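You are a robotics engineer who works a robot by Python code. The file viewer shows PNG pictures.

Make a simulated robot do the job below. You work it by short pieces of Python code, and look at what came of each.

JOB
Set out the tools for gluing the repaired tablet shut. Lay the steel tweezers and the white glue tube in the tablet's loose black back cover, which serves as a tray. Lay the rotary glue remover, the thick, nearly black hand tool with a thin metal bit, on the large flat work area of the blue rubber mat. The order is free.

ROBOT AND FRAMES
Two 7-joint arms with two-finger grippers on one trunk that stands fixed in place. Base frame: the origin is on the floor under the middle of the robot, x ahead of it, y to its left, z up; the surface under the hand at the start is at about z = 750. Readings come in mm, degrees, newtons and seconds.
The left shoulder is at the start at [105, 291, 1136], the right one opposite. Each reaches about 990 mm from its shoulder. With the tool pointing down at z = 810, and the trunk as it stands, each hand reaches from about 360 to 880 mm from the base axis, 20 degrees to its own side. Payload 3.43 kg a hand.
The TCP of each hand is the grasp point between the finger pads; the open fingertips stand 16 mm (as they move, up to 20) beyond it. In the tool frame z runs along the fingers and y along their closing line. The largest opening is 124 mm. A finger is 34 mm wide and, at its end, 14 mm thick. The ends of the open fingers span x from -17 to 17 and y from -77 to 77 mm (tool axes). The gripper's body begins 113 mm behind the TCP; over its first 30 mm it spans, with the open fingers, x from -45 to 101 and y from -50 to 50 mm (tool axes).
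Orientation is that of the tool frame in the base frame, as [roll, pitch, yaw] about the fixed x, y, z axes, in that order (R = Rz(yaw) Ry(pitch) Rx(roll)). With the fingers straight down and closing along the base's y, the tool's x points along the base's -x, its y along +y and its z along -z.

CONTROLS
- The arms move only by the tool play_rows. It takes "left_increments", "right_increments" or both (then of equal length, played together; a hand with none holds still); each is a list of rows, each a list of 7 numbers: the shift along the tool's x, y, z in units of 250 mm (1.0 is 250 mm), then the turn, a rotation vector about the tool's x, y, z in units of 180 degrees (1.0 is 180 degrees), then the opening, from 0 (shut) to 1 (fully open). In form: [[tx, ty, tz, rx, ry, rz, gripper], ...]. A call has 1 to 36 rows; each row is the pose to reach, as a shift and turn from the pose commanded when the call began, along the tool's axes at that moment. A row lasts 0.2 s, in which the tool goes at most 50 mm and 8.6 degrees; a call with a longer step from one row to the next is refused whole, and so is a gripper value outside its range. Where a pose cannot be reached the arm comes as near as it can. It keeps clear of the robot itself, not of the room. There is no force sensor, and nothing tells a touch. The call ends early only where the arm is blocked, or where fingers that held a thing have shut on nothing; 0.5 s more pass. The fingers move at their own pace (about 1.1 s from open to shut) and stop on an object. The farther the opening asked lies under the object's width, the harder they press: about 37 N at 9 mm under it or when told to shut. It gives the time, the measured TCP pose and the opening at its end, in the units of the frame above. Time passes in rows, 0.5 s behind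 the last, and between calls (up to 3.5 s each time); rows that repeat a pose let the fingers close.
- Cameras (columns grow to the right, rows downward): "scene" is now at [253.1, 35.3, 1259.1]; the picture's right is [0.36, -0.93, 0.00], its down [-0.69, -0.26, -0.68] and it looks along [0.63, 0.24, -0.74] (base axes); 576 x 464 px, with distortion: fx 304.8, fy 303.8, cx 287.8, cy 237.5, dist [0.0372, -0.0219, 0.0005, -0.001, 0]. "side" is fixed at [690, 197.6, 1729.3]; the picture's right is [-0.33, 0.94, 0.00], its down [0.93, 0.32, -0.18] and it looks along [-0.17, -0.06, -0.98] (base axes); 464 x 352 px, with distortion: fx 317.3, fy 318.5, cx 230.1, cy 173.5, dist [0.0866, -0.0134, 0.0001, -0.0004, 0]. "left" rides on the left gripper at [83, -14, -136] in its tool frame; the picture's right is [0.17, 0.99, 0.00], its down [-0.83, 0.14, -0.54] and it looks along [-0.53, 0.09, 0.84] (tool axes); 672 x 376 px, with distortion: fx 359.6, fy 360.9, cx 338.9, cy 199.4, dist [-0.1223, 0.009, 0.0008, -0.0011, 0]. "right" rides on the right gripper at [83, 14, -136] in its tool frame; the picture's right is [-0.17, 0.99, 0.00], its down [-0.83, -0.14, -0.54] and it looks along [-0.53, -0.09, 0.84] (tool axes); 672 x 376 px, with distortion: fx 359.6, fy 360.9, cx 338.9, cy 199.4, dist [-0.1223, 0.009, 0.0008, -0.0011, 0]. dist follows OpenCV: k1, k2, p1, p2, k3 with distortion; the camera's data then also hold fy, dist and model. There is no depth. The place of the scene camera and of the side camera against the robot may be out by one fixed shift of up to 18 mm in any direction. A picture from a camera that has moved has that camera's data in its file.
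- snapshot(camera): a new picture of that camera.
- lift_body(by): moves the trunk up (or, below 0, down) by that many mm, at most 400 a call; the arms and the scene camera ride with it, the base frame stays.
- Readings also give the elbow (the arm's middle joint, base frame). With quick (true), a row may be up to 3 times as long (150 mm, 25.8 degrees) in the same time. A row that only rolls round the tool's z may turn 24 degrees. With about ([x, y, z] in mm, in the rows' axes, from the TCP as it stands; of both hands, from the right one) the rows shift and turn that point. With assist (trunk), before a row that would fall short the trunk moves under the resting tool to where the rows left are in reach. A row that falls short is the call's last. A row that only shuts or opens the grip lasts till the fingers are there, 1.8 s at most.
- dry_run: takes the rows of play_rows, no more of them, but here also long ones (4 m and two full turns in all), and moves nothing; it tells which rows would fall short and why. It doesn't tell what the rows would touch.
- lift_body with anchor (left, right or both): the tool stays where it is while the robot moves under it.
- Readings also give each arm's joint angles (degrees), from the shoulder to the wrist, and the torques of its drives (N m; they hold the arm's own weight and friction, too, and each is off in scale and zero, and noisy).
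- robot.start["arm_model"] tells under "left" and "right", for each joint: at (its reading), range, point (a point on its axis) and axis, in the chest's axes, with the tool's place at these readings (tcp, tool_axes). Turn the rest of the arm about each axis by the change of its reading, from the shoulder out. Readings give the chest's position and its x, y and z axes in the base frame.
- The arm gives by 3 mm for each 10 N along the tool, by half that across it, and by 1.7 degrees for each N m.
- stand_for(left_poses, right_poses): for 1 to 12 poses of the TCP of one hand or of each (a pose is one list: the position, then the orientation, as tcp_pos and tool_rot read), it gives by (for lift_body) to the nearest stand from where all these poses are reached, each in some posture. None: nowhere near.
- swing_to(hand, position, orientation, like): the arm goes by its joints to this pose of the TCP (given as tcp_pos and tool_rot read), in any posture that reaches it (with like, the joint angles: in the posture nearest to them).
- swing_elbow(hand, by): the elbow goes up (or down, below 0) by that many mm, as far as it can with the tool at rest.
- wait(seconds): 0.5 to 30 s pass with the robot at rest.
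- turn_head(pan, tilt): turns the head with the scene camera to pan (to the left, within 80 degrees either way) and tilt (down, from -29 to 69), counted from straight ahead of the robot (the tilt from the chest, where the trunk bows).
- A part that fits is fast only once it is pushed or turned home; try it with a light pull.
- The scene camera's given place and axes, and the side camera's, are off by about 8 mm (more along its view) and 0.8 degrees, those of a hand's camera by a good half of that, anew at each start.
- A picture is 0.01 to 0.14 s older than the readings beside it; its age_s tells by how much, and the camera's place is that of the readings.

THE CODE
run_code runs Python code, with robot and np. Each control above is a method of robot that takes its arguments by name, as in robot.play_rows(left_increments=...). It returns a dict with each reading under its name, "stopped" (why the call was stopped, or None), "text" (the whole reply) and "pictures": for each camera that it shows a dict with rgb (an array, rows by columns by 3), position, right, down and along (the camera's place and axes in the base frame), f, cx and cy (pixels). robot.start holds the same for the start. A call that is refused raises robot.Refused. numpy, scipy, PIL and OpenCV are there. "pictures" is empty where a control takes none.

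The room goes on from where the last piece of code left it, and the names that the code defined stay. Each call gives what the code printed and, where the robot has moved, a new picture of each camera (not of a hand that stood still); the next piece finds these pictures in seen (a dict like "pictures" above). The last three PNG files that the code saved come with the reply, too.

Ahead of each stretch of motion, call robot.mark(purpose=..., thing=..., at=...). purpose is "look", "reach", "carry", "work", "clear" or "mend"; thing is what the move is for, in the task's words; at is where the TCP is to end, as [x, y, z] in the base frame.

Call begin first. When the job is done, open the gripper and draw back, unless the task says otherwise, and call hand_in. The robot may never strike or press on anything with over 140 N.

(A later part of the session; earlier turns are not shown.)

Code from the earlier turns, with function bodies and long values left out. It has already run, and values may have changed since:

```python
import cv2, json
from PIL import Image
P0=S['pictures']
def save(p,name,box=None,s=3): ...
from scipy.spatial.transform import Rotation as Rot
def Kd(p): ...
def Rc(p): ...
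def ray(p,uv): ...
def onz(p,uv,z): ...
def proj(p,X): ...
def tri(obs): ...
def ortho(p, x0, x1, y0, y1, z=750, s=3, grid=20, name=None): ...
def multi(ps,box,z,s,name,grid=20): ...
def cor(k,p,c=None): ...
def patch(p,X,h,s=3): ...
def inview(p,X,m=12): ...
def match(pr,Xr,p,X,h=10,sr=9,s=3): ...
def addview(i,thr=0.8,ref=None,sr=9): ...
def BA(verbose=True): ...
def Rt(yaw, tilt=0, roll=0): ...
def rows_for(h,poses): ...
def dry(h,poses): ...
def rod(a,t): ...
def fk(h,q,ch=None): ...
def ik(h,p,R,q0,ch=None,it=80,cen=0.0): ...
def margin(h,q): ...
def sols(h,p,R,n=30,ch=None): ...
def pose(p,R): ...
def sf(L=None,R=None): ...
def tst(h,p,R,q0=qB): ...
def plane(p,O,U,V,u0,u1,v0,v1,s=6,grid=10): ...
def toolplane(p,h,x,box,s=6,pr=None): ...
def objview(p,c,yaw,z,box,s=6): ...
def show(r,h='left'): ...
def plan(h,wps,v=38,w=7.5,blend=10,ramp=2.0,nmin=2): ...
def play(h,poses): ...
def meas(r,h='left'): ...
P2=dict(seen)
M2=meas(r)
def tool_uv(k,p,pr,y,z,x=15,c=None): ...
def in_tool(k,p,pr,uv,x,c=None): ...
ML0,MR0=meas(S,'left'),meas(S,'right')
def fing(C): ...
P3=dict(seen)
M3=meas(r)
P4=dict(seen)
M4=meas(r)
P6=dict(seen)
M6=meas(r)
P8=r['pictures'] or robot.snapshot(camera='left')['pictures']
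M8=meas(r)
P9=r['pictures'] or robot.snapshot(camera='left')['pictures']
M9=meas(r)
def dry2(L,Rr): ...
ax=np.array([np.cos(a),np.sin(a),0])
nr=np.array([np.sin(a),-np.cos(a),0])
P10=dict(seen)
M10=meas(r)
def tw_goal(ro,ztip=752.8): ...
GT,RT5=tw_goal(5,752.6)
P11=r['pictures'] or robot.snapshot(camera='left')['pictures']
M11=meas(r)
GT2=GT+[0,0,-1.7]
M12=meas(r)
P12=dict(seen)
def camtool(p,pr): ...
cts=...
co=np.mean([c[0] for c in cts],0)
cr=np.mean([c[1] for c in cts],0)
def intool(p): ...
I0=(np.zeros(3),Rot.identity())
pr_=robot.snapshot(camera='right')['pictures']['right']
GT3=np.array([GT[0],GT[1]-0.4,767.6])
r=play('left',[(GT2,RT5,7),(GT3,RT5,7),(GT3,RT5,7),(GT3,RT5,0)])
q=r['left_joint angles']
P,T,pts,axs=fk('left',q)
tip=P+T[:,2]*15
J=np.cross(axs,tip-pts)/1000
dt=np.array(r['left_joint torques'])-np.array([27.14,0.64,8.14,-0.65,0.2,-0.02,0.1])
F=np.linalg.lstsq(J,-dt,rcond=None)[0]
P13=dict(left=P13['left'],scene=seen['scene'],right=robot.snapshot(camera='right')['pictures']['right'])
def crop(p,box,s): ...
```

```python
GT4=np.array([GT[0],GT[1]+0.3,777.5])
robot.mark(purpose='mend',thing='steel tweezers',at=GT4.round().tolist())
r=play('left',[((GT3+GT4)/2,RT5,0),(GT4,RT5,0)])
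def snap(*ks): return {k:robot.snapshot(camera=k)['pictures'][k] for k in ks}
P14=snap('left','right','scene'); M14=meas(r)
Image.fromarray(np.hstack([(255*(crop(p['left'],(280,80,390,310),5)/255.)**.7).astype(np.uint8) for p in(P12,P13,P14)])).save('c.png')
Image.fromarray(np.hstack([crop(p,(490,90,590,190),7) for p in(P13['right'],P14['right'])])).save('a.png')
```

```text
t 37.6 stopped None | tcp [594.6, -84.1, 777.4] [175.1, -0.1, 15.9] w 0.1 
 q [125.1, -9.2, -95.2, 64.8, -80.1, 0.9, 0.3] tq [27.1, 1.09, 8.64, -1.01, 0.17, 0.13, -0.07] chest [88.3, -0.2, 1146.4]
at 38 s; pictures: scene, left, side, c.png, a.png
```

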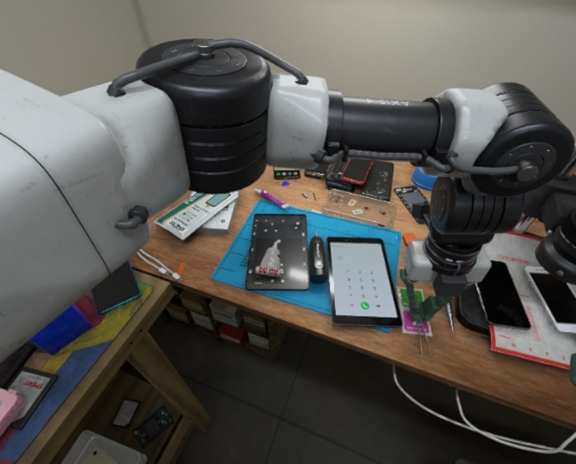

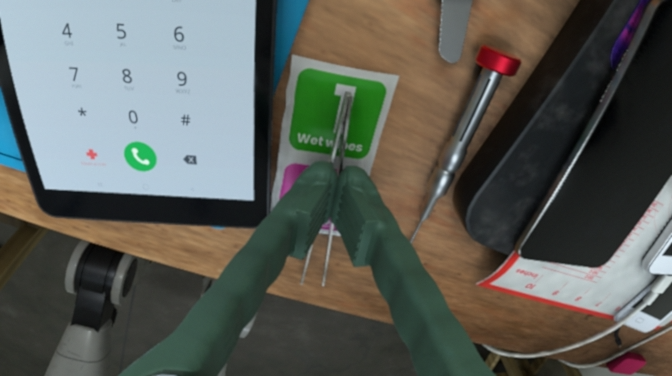

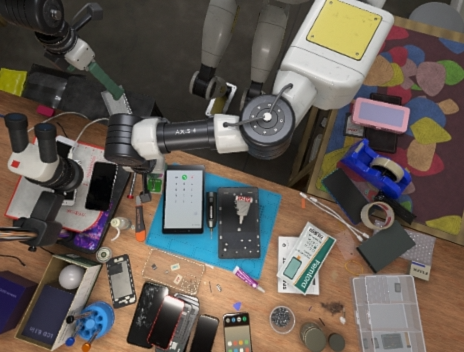

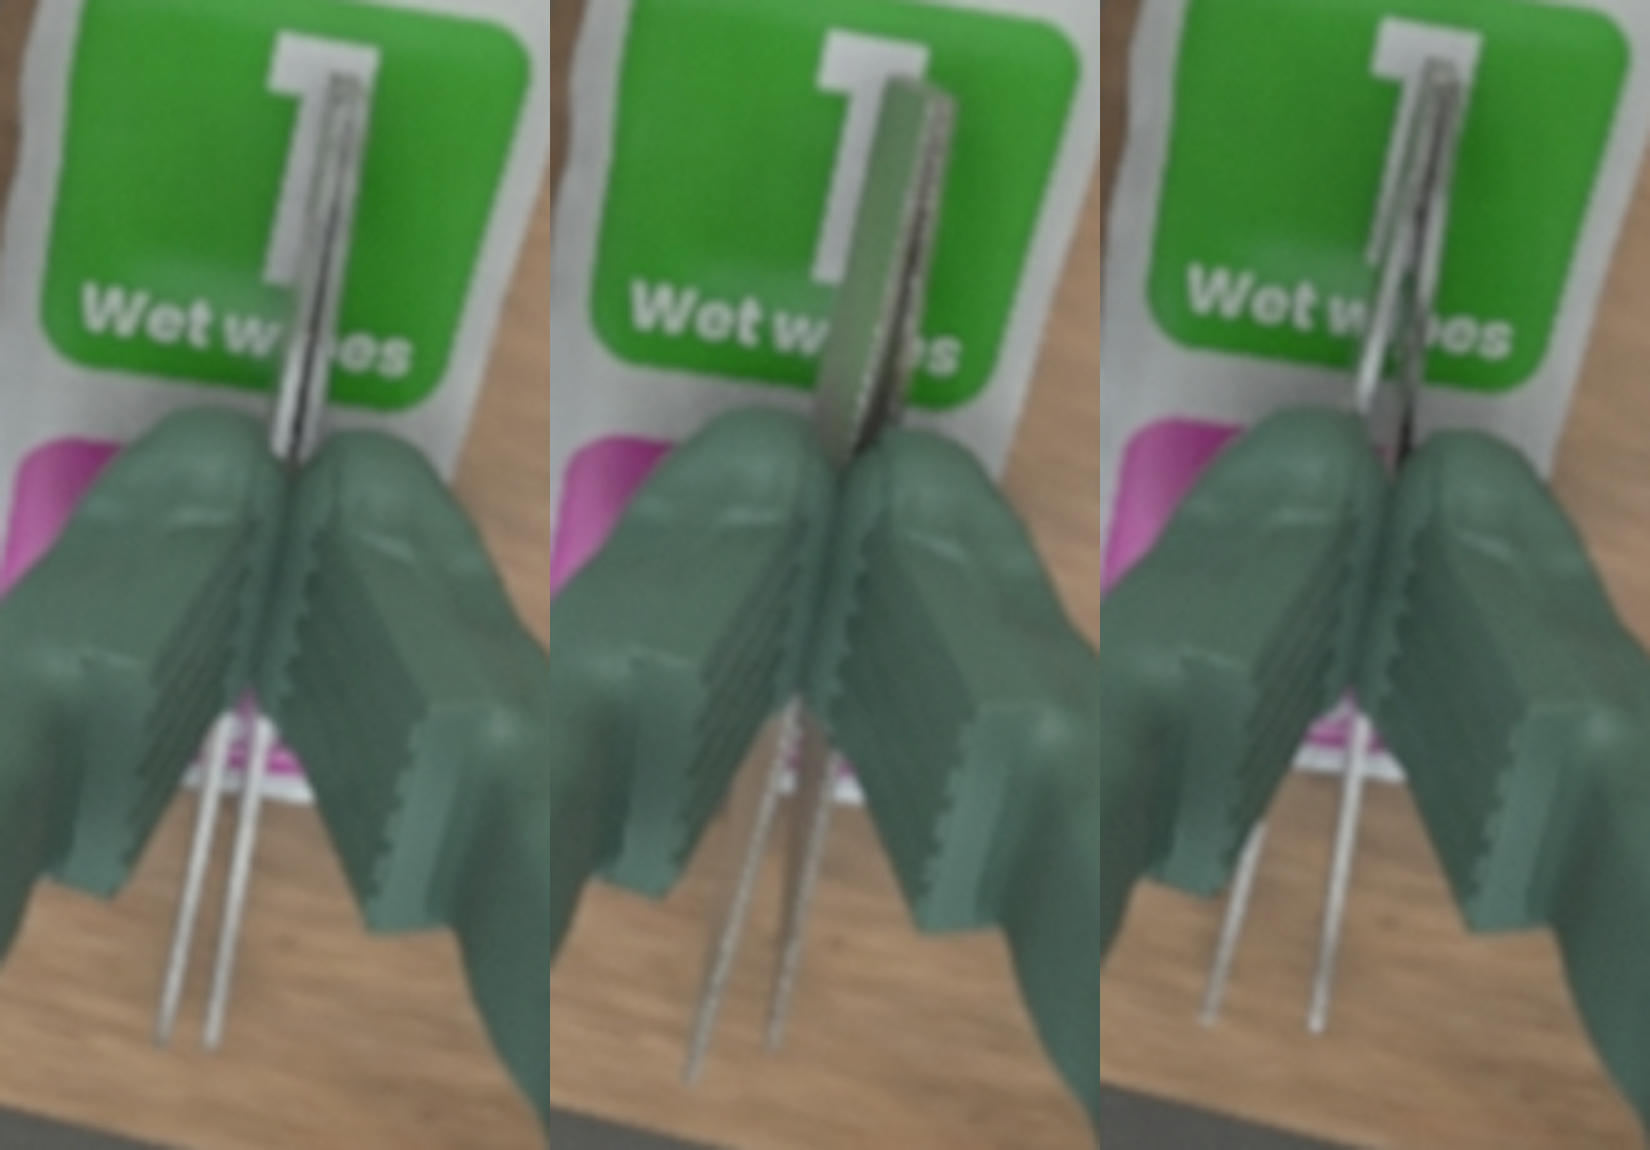

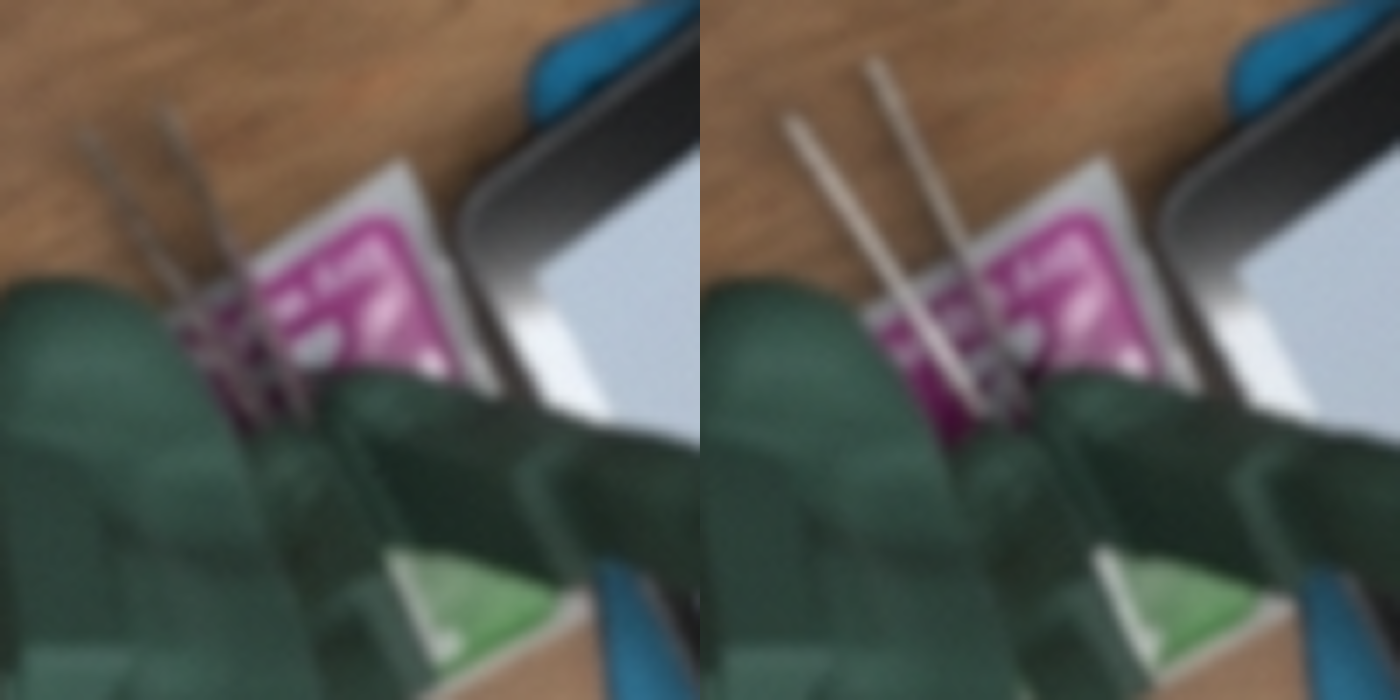

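```python
def fixcam(p,pr):
    q=dict(p); q['position']=pr[0]+pr[1].apply(co); q['right'],q['down'],q['along']=pr[1].apply(cr); return q
ims=[]
for p,m in((P11,M11),(P12,M12),(P14,M14)):
    Fc=m[0]+m[1].apply([0,-0.7,(m[0][2]-760.6)])
    ims.append(objview(fixcam(p['left'],m),Fc[:2],16,760.6,(-25,25,-60,80),9))
Image.fromarray(np.hstack(ims)).save('a.png')
```

```text
at 38 s; pictures: a.png
```

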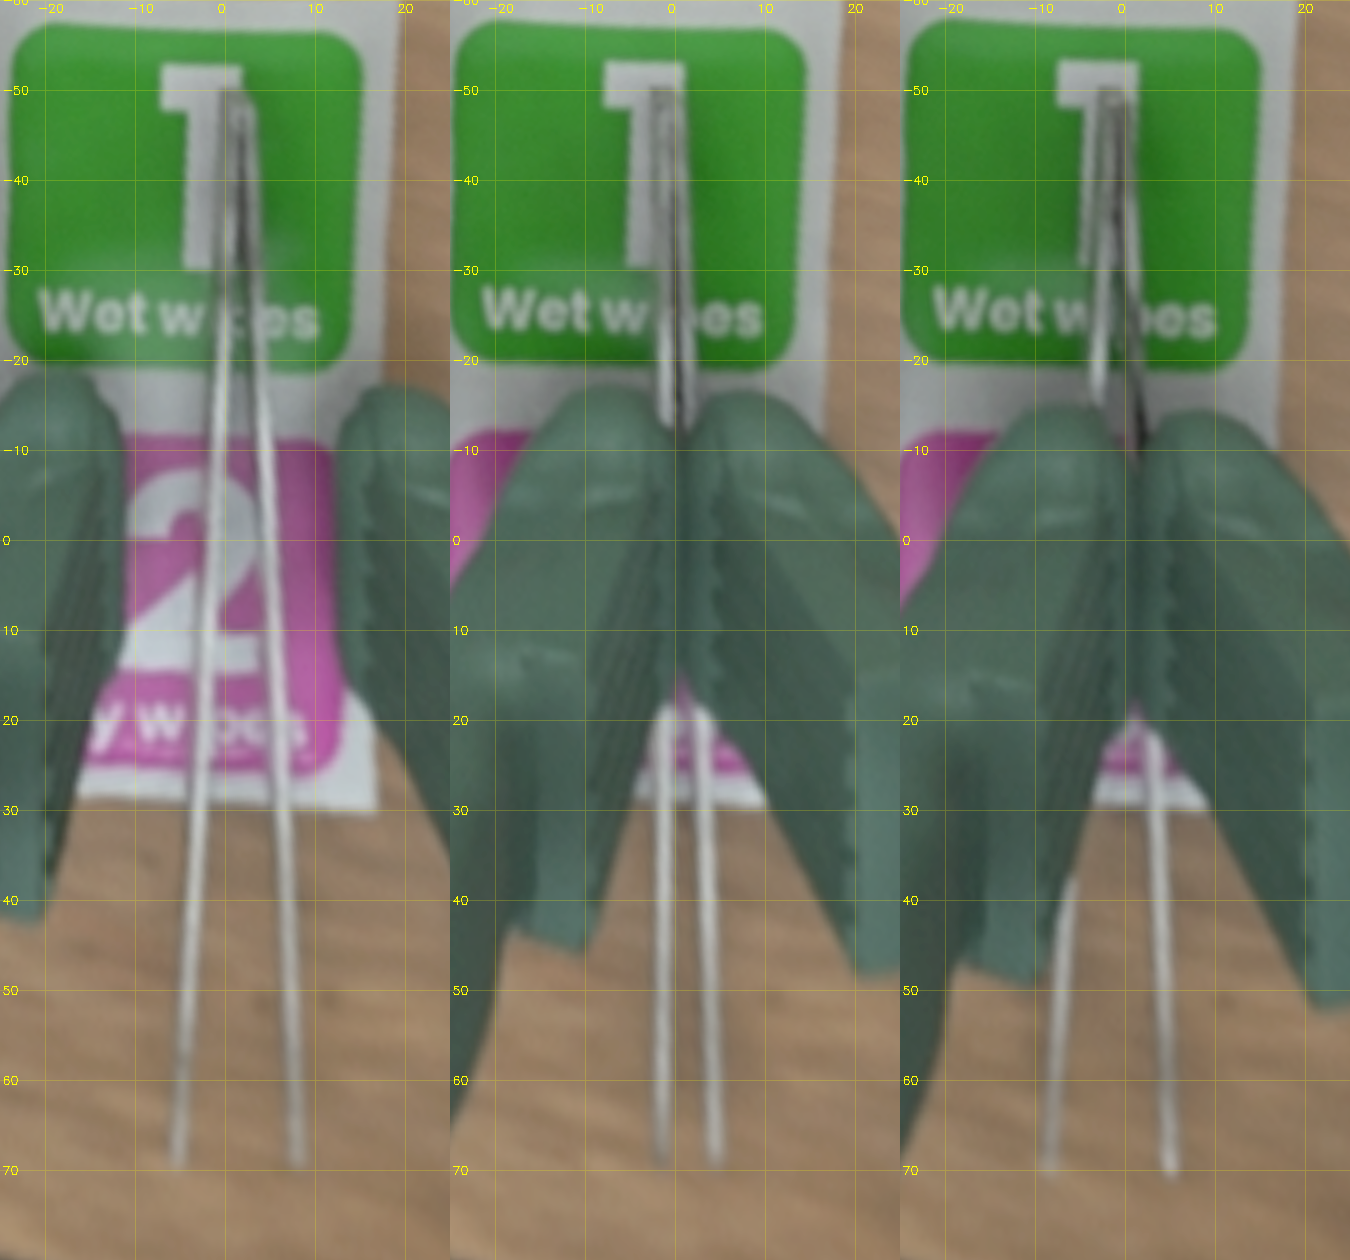

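```python
B=GT4-nr*1.8
robot.mark(purpose='mend',thing='steel tweezers',at=[round(B[0]),round(B[1]),770])
Z=lambda z: np.array([B[0],B[1],z])
r=play('left',[(Z(779),RT5,0),(Z(779),RT5,14),(Z(775),RT5,14),(Z(770.8),RT5,14)])
P15=snap('left','right'); M15=meas(r); print(B)
def topview(lst,name):
    ims=[]
    for p,m in lst:
        Fc=m[0]+m[1].apply([0,0,(m[0][2]-760.6)])
        ims.append(objview(fixcam(p['left'],m),Fc[:2],16,760.6,(-25,25,-60,80),8))
    Image.fromarray(np.hstack(ims)).save(name)
topview([(P14,M14),(P15,M15)],'a.png')
```

```text
t 38.8 stopped None | tcp [595.8, -82.6, 771.0] [175.2, 0.0, 16.0] w 14.0 
 q [124.6, -9.1, -95.6, 64.7, -79.6, 0.7, 0.0] tq [27.31, -0.15, 8.29, -0.44, 0.23, 0.0, 0.03] chest [89.4, 0.5, 1147.6]
[594.51909532 -81.27848714 777.5       ]
at 39 s; pictures: scene, left, side, a.png
```

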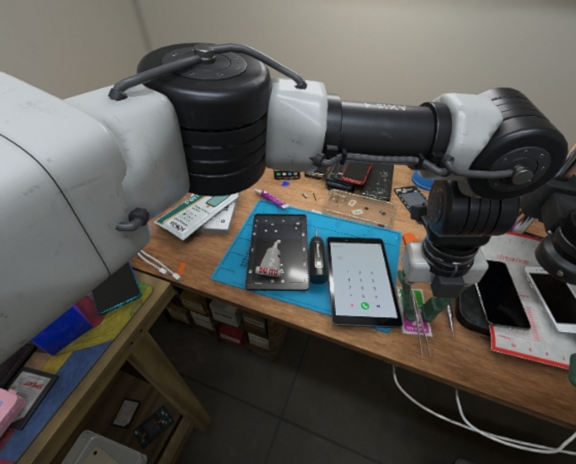

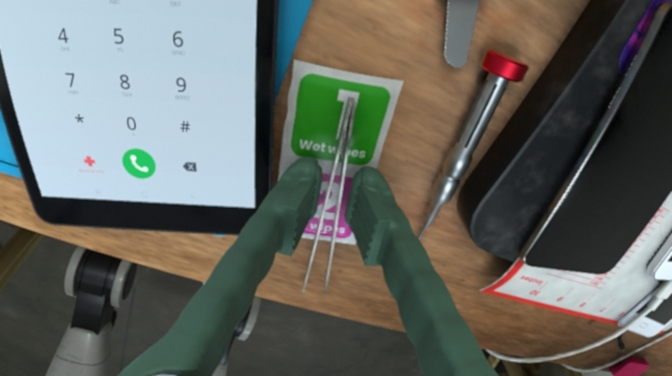

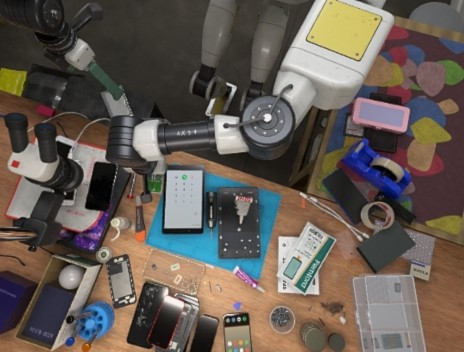

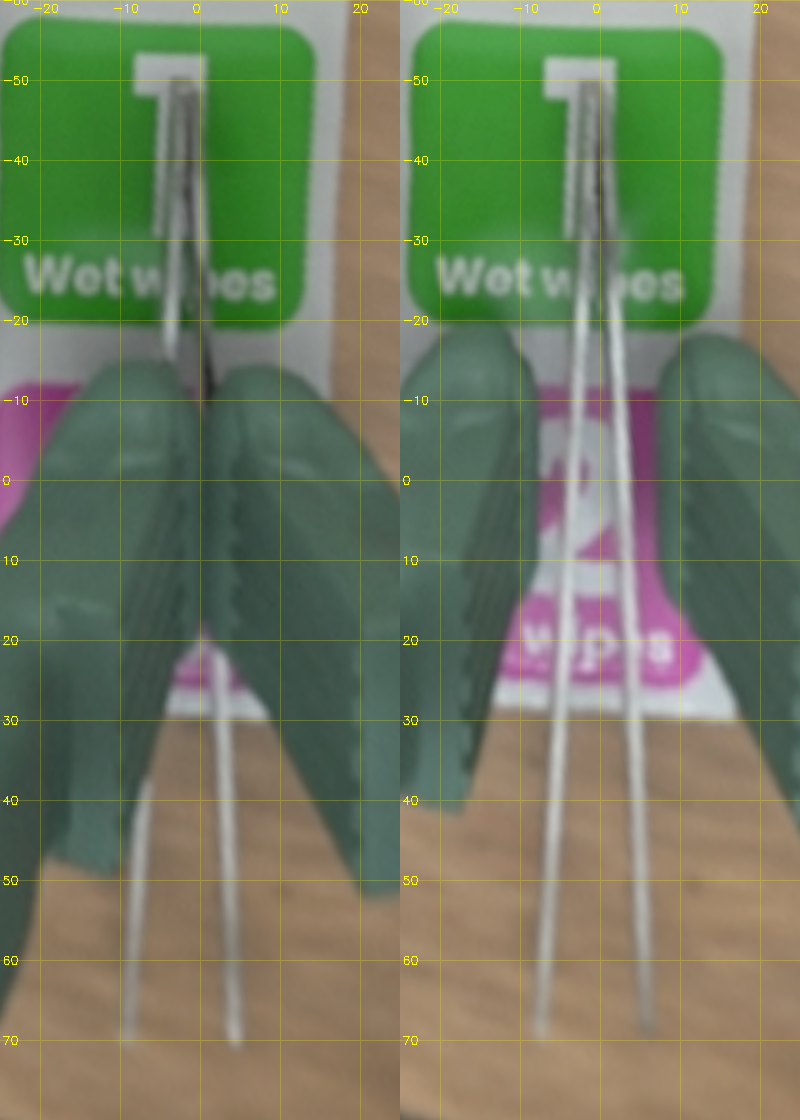

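```python
B=B-nr*0.3
r=play('left',[(Z(769.2),RT5,14),(Z(768.0),RT5,8),(Z(767.8),RT5,0),(Z(767.8),RT5,0)])
P16=snap('left','right'); M16=meas(r)
topview([(P12,M12),(P15,M15),(P16,M16)],'a.png')
Image.fromarray(np.hstack([crop(p,(490,90,590,190),7) for p in(pr_,P16['right'])])).save('b.png')
```

```text
t 40.4 stopped None | tcp [594.6, -81.7, 770.1] [175.0, -0.1, 16.1] w 0.0 
 q [124.4, -8.9, -95.6, 65.0, -79.4, 0.5, 0.1] tq [23.28, 0.88, 6.93, -0.56, -0.12, -0.01, 0.06] chest [89.1, 0.6, 1147.6]
at 40 s; pictures: scene, left, side, a.png, b.png
```

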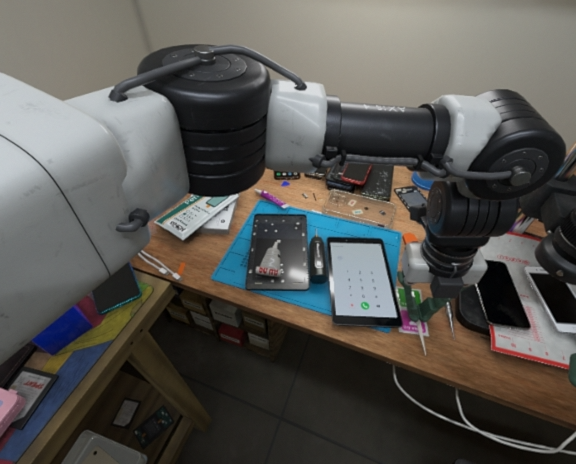

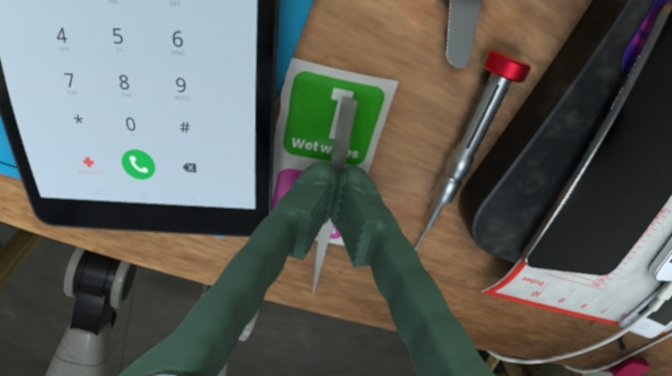

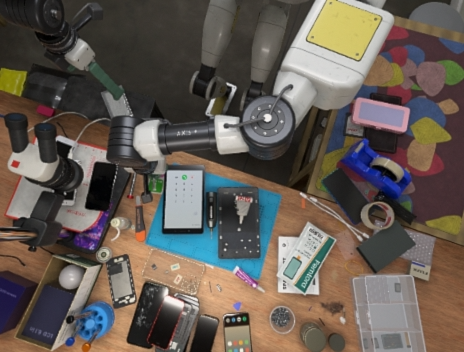

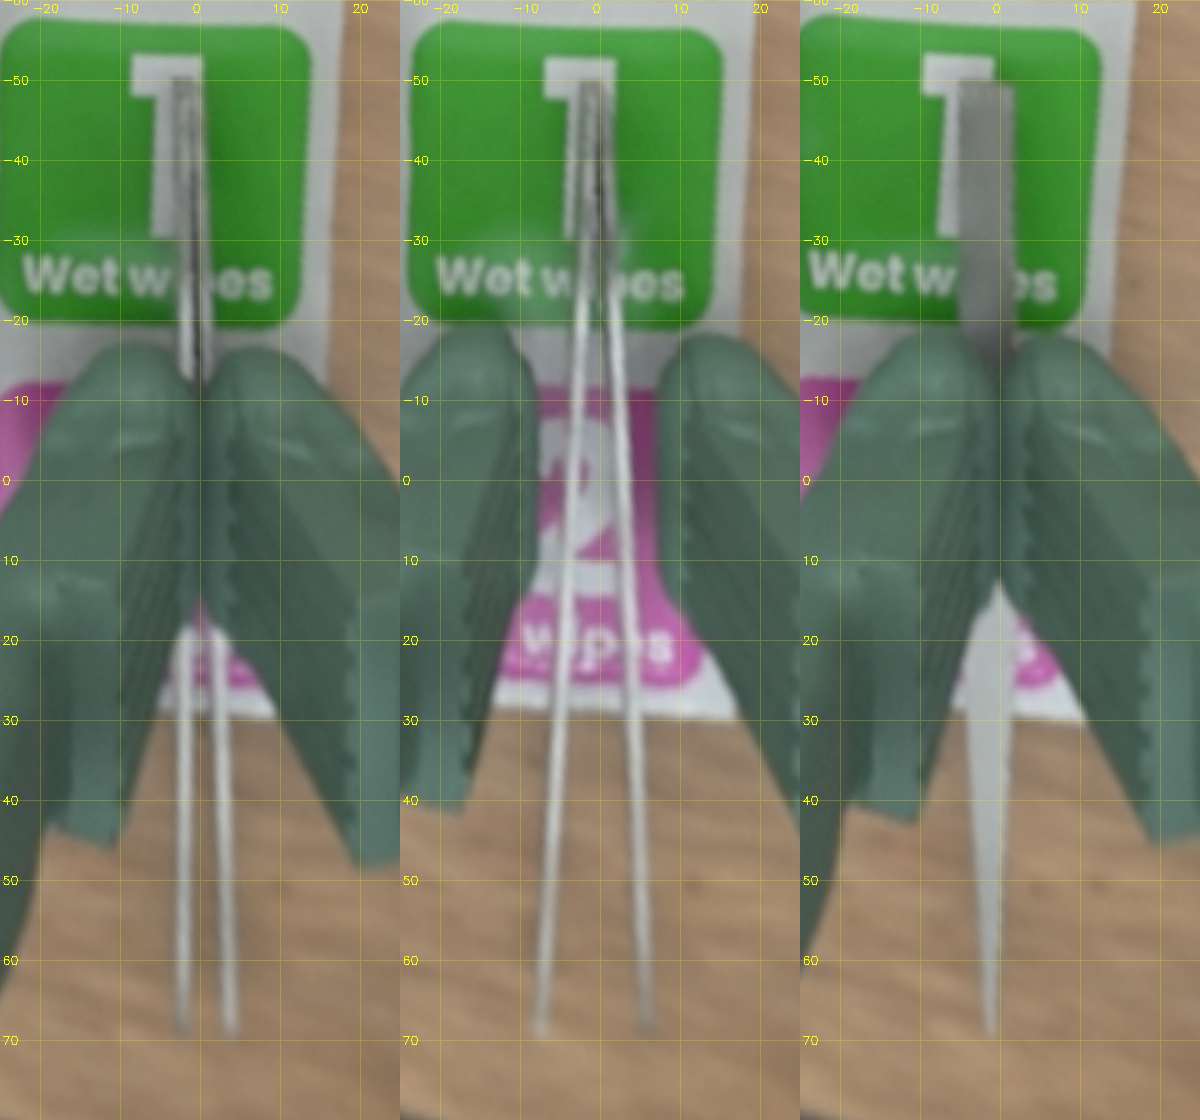

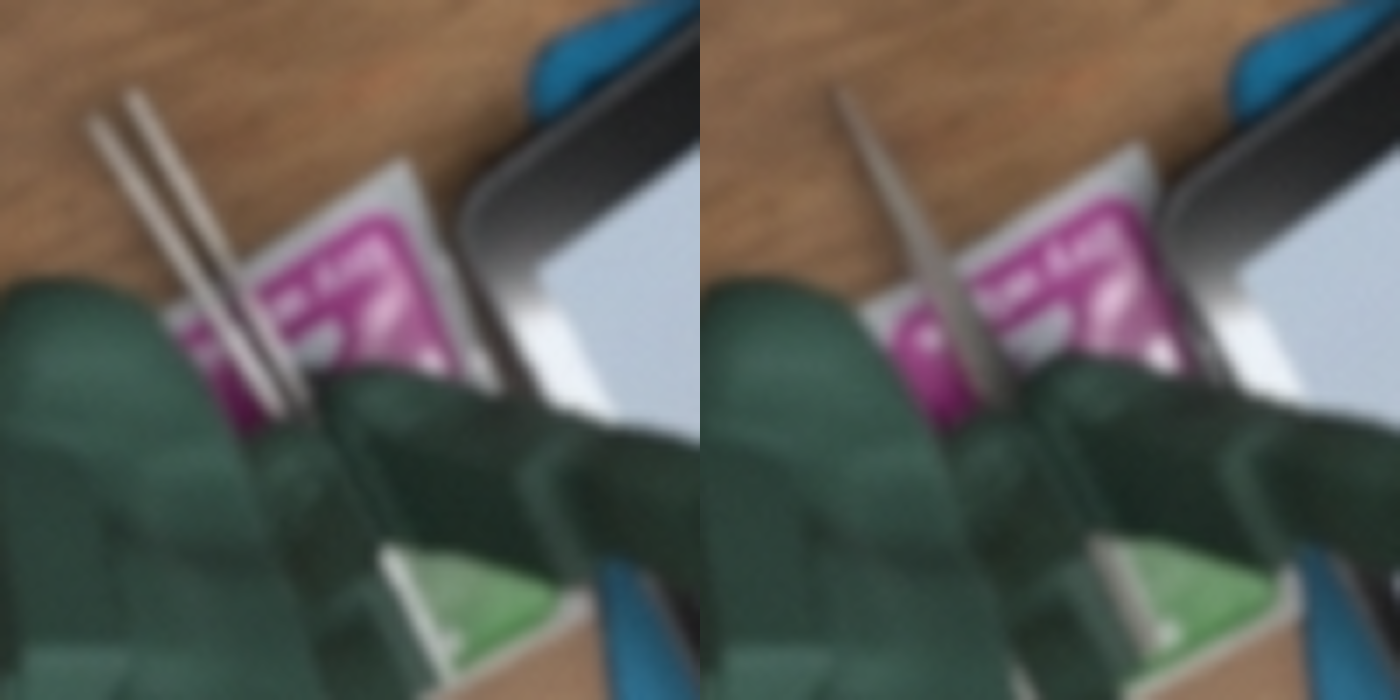

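```python
robot.mark(purpose='mend',thing='steel tweezers',at=[round(B[0]),round(B[1]),771])
r=play('left',[(Z(770.8),RT5,0),(Z(771.2),RT5,5),(Z(771.4),RT5,9),(Z(771.4),RT5,14)])
P17=snap('left','right','scene'); M17=meas(r)
topview([(P16,M16),(P17,M17)],'a.png')
Image.fromarray(np.hstack([crop(p,(490,90,590,190),7) for p in(P16['right'],P17['right'])])).save('b.png')
```

```text
t 41.6 stopped None | tcp [594.9, -81.6, 771.8] [175.0, -0.2, 16.1] w 13.7 
 q [124.5, -8.8, -95.4, 65.4, -79.5, 0.3, 0.4] tq [26.6, 0.37, 8.27, -0.35, 0.23, 0.05, 0.02] chest [89.3, 0.5, 1147.6]
at 42 s; pictures: scene, left, side, a.png, b.png
```

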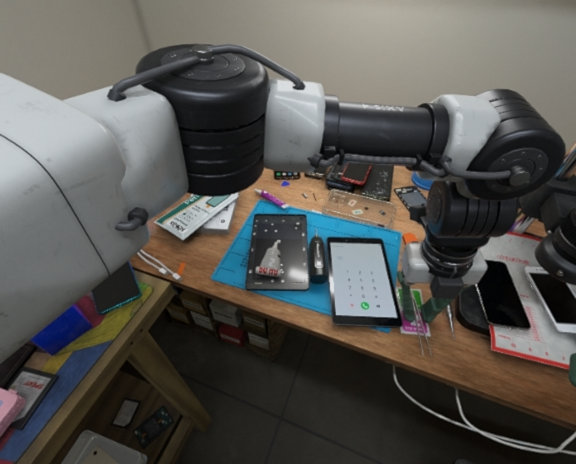

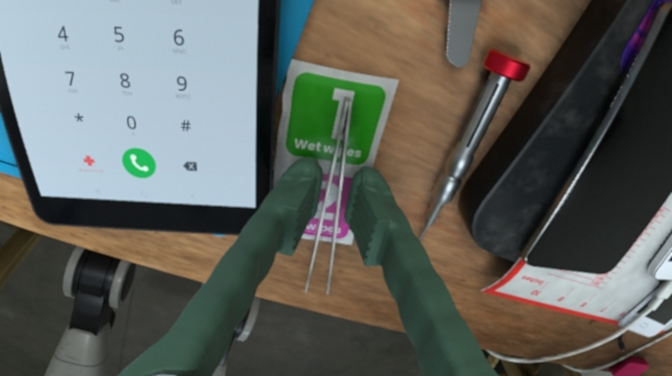

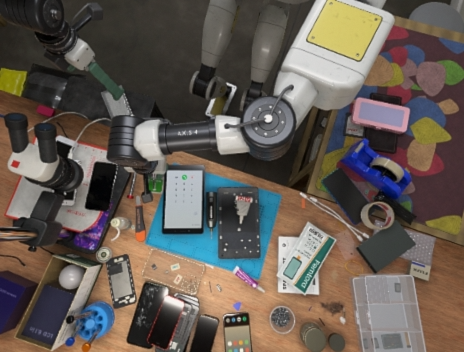

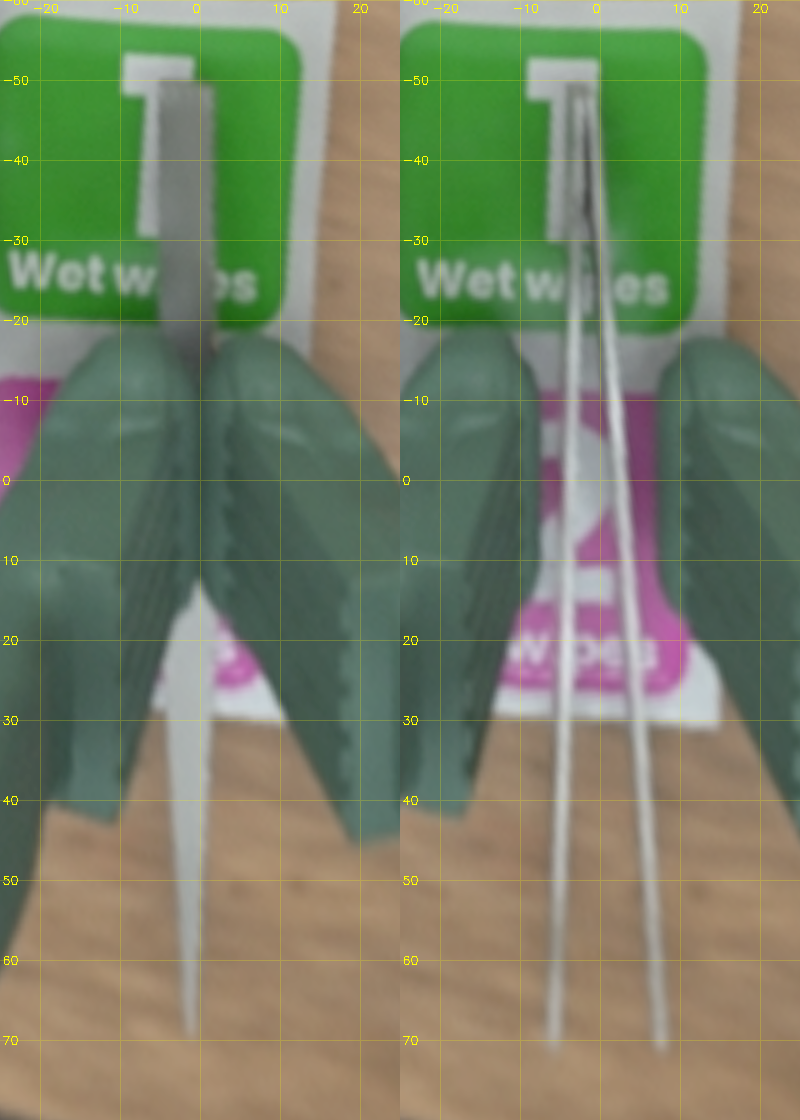

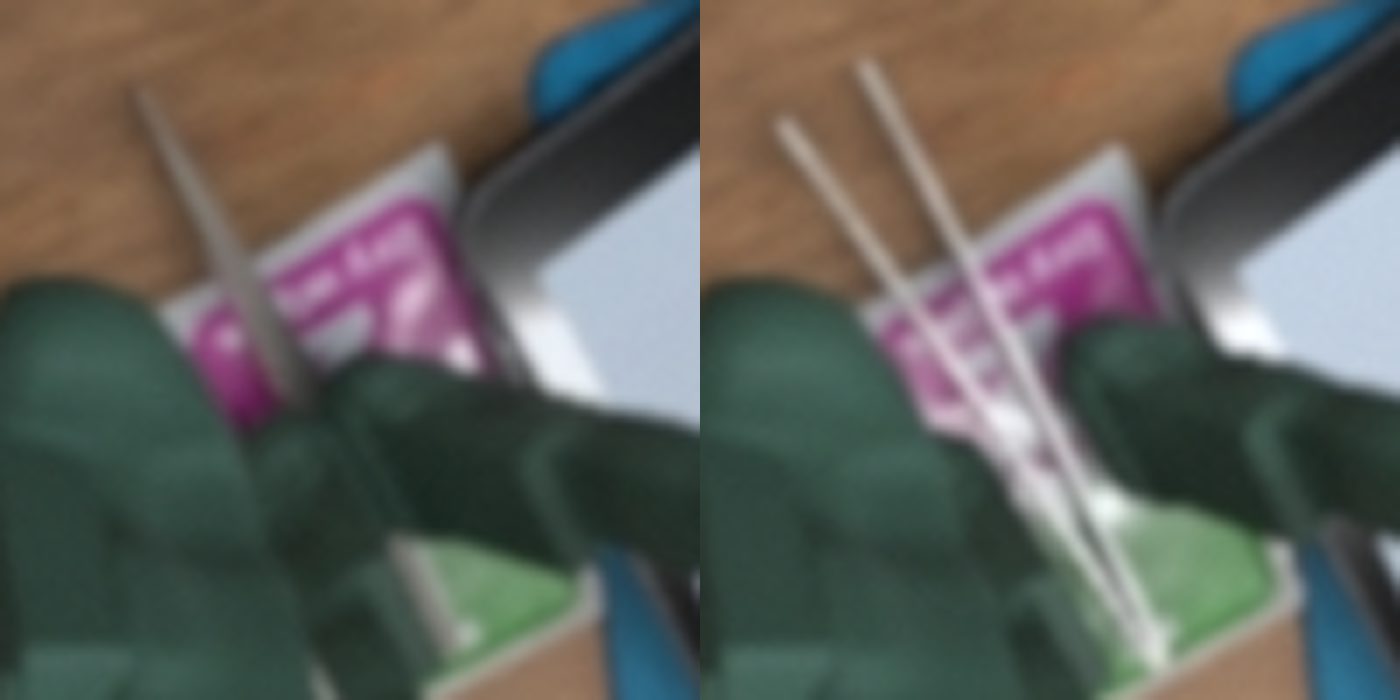

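```python
RT4=Rt(-163.0,0,3.7)
Fc=Z(771.4)+RT5.apply([0,0,11])+ax*12-nr*0.6
B=Fc-RT4.apply([0,0,9.3]); print(B)
ps=[(Z(771.8),RT4,14),(Z(771.5),RT4,8),(Z(769.2),RT4,8)]
if 'every row' in dry('left',ps)['text']:
    robot.mark(purpose='mend',thing='steel tweezers',at=[round(B[0]),round(B[1]),769])
    r=play('left',ps)
    P18=snap('left','right'); M18=meas(r)
    topview([(P17,M17),(P18,M18)],'a.png')
```

```text
[605.90944917 -77.49277549 769.72247357]
every row is in reach
t 43.7 stopped None | tcp [605.2, -77.3, 770.7] [176.2, 0.1, 16.9] w 7.2 
 q [122.7, -10.4, -92.4, 58.9, -82.9, -1.7, -3.8] tq [24.45, -0.16, 6.39, -0.34, 0.08, 0.01, -0.03] chest [87.6, 0.1, 1147.5]
at 44 s; pictures: scene, left, side, a.png
```

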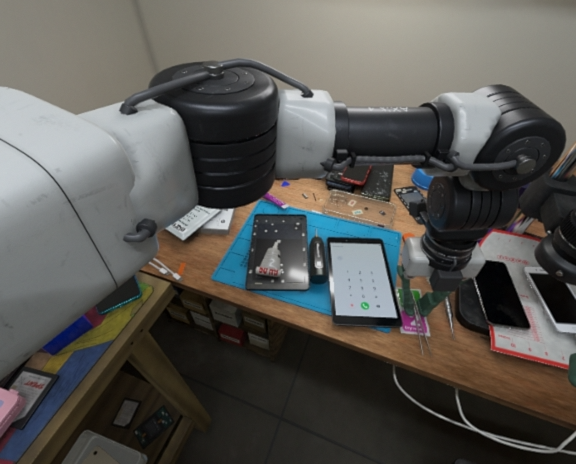

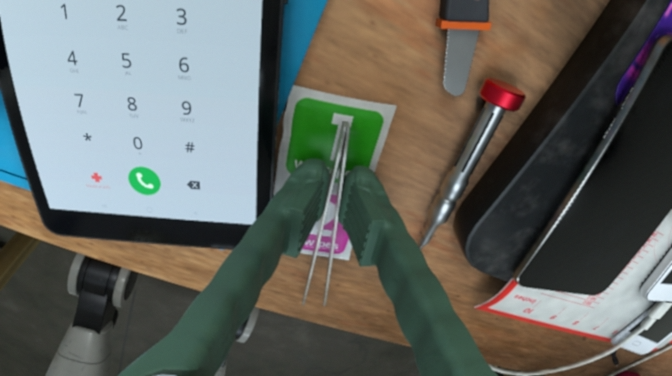

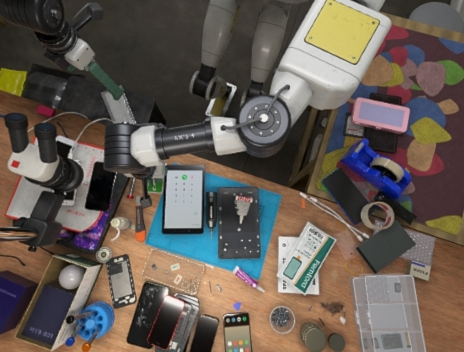

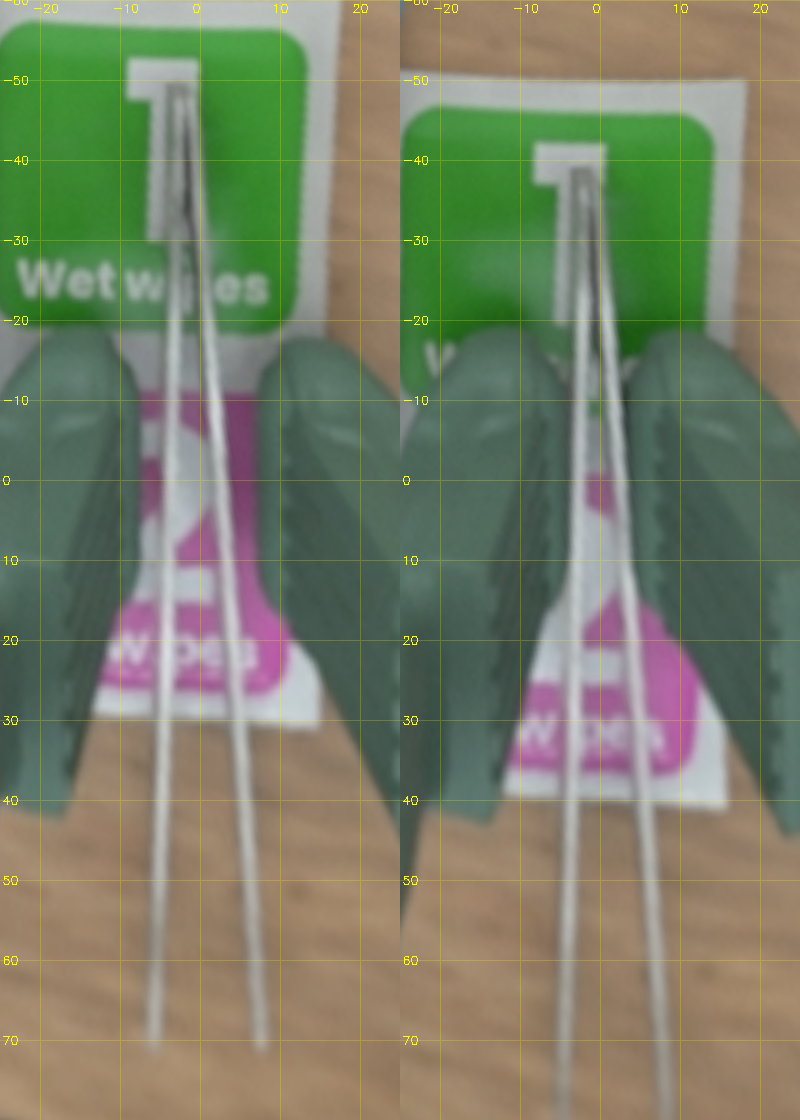

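```python
r=play('left',[(Z(769.8),RT4,2.6),(Z(769.8),RT4,2.6)])
P19=snap('left'); M19=meas(r)
topview([(P18,M18),(P19,M19)],'a.png')
```

```text
t 44.7 stopped None | tcp [605.4, -78.6, 771.7] [176.1, 0.2, 17.0] w 2.8 
 q [122.7, -10.3, -92.3, 59.1, -82.9, -1.7, -3.8] tq [25.08, 0.4, 6.78, -0.03, -0.13, 0.18, 0.04] chest [87.6, 0.2, 1147.5]
at 45 s; pictures: scene, left, side, a.png
```

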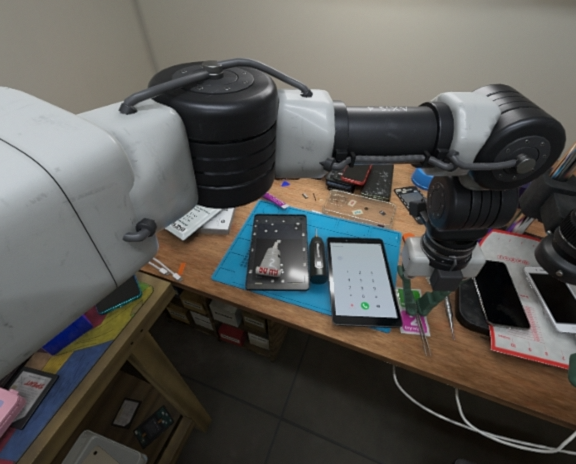

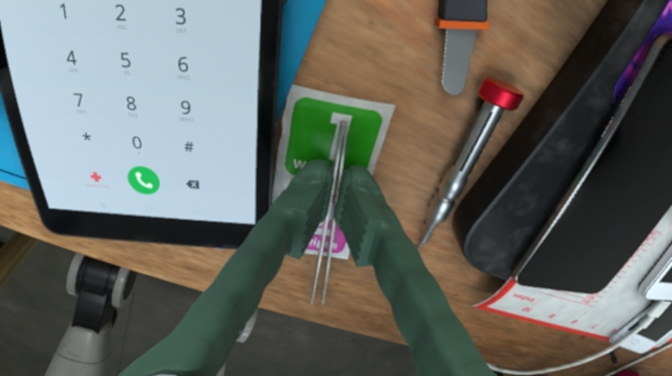

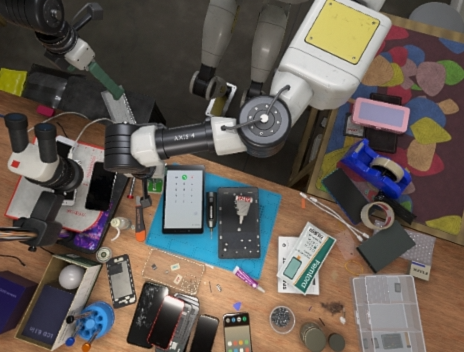

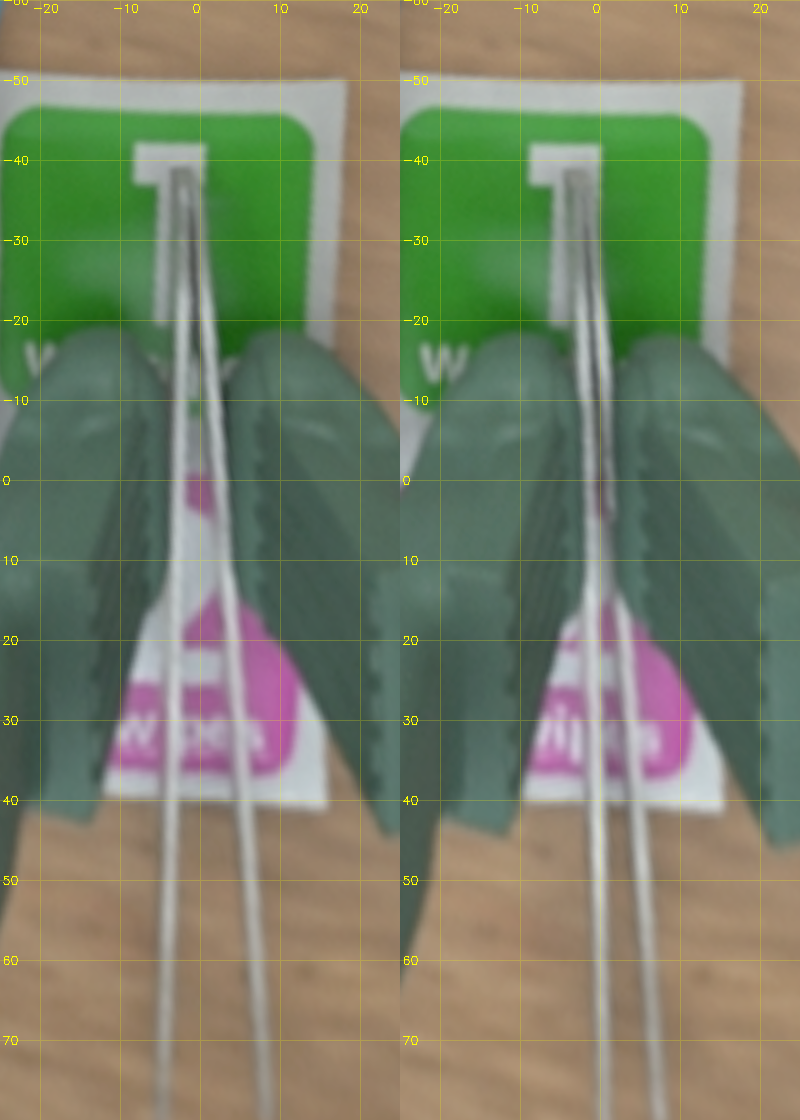

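```python
robot.mark(purpose='carry',thing='steel tweezers',at=[680,187,774])
ps=plan('left',[(Z(788)+[0,2,0],Rt(-163,0,5),2.6)],v=8)
if 'every row' in dry('left',ps)['text']: r=play('left',ps)
P20=snap('left','right'); M20=meas(r)
Image.fromarray(np.hstack([(255*(crop(p['left'],(280,100,390,330),5)/255.)**.7).astype(np.uint8) for p in(P19,P20)])).save('c.png')
Image.fromarray(np.hstack([crop(p,(490,90,590,200),7) for p in(P17['right'],P20['right'])])).save('b.png')
```

```text
every row is in reach
t 46.2 stopped None | tcp [605.1, -75.4, 788.7] [175.3, 0.2, 16.9] w 2.6 
 q [127.7, -9.0, -98.0, 64.1, -78.5, 4.9, 0.6] tq [26.92, 1.25, 8.6, -1.12, 0.15, 0.06, -0.01] chest [87.8, 0.1, 1147.4]
at 46 s; pictures: scene, left, side, c.png, b.png
```

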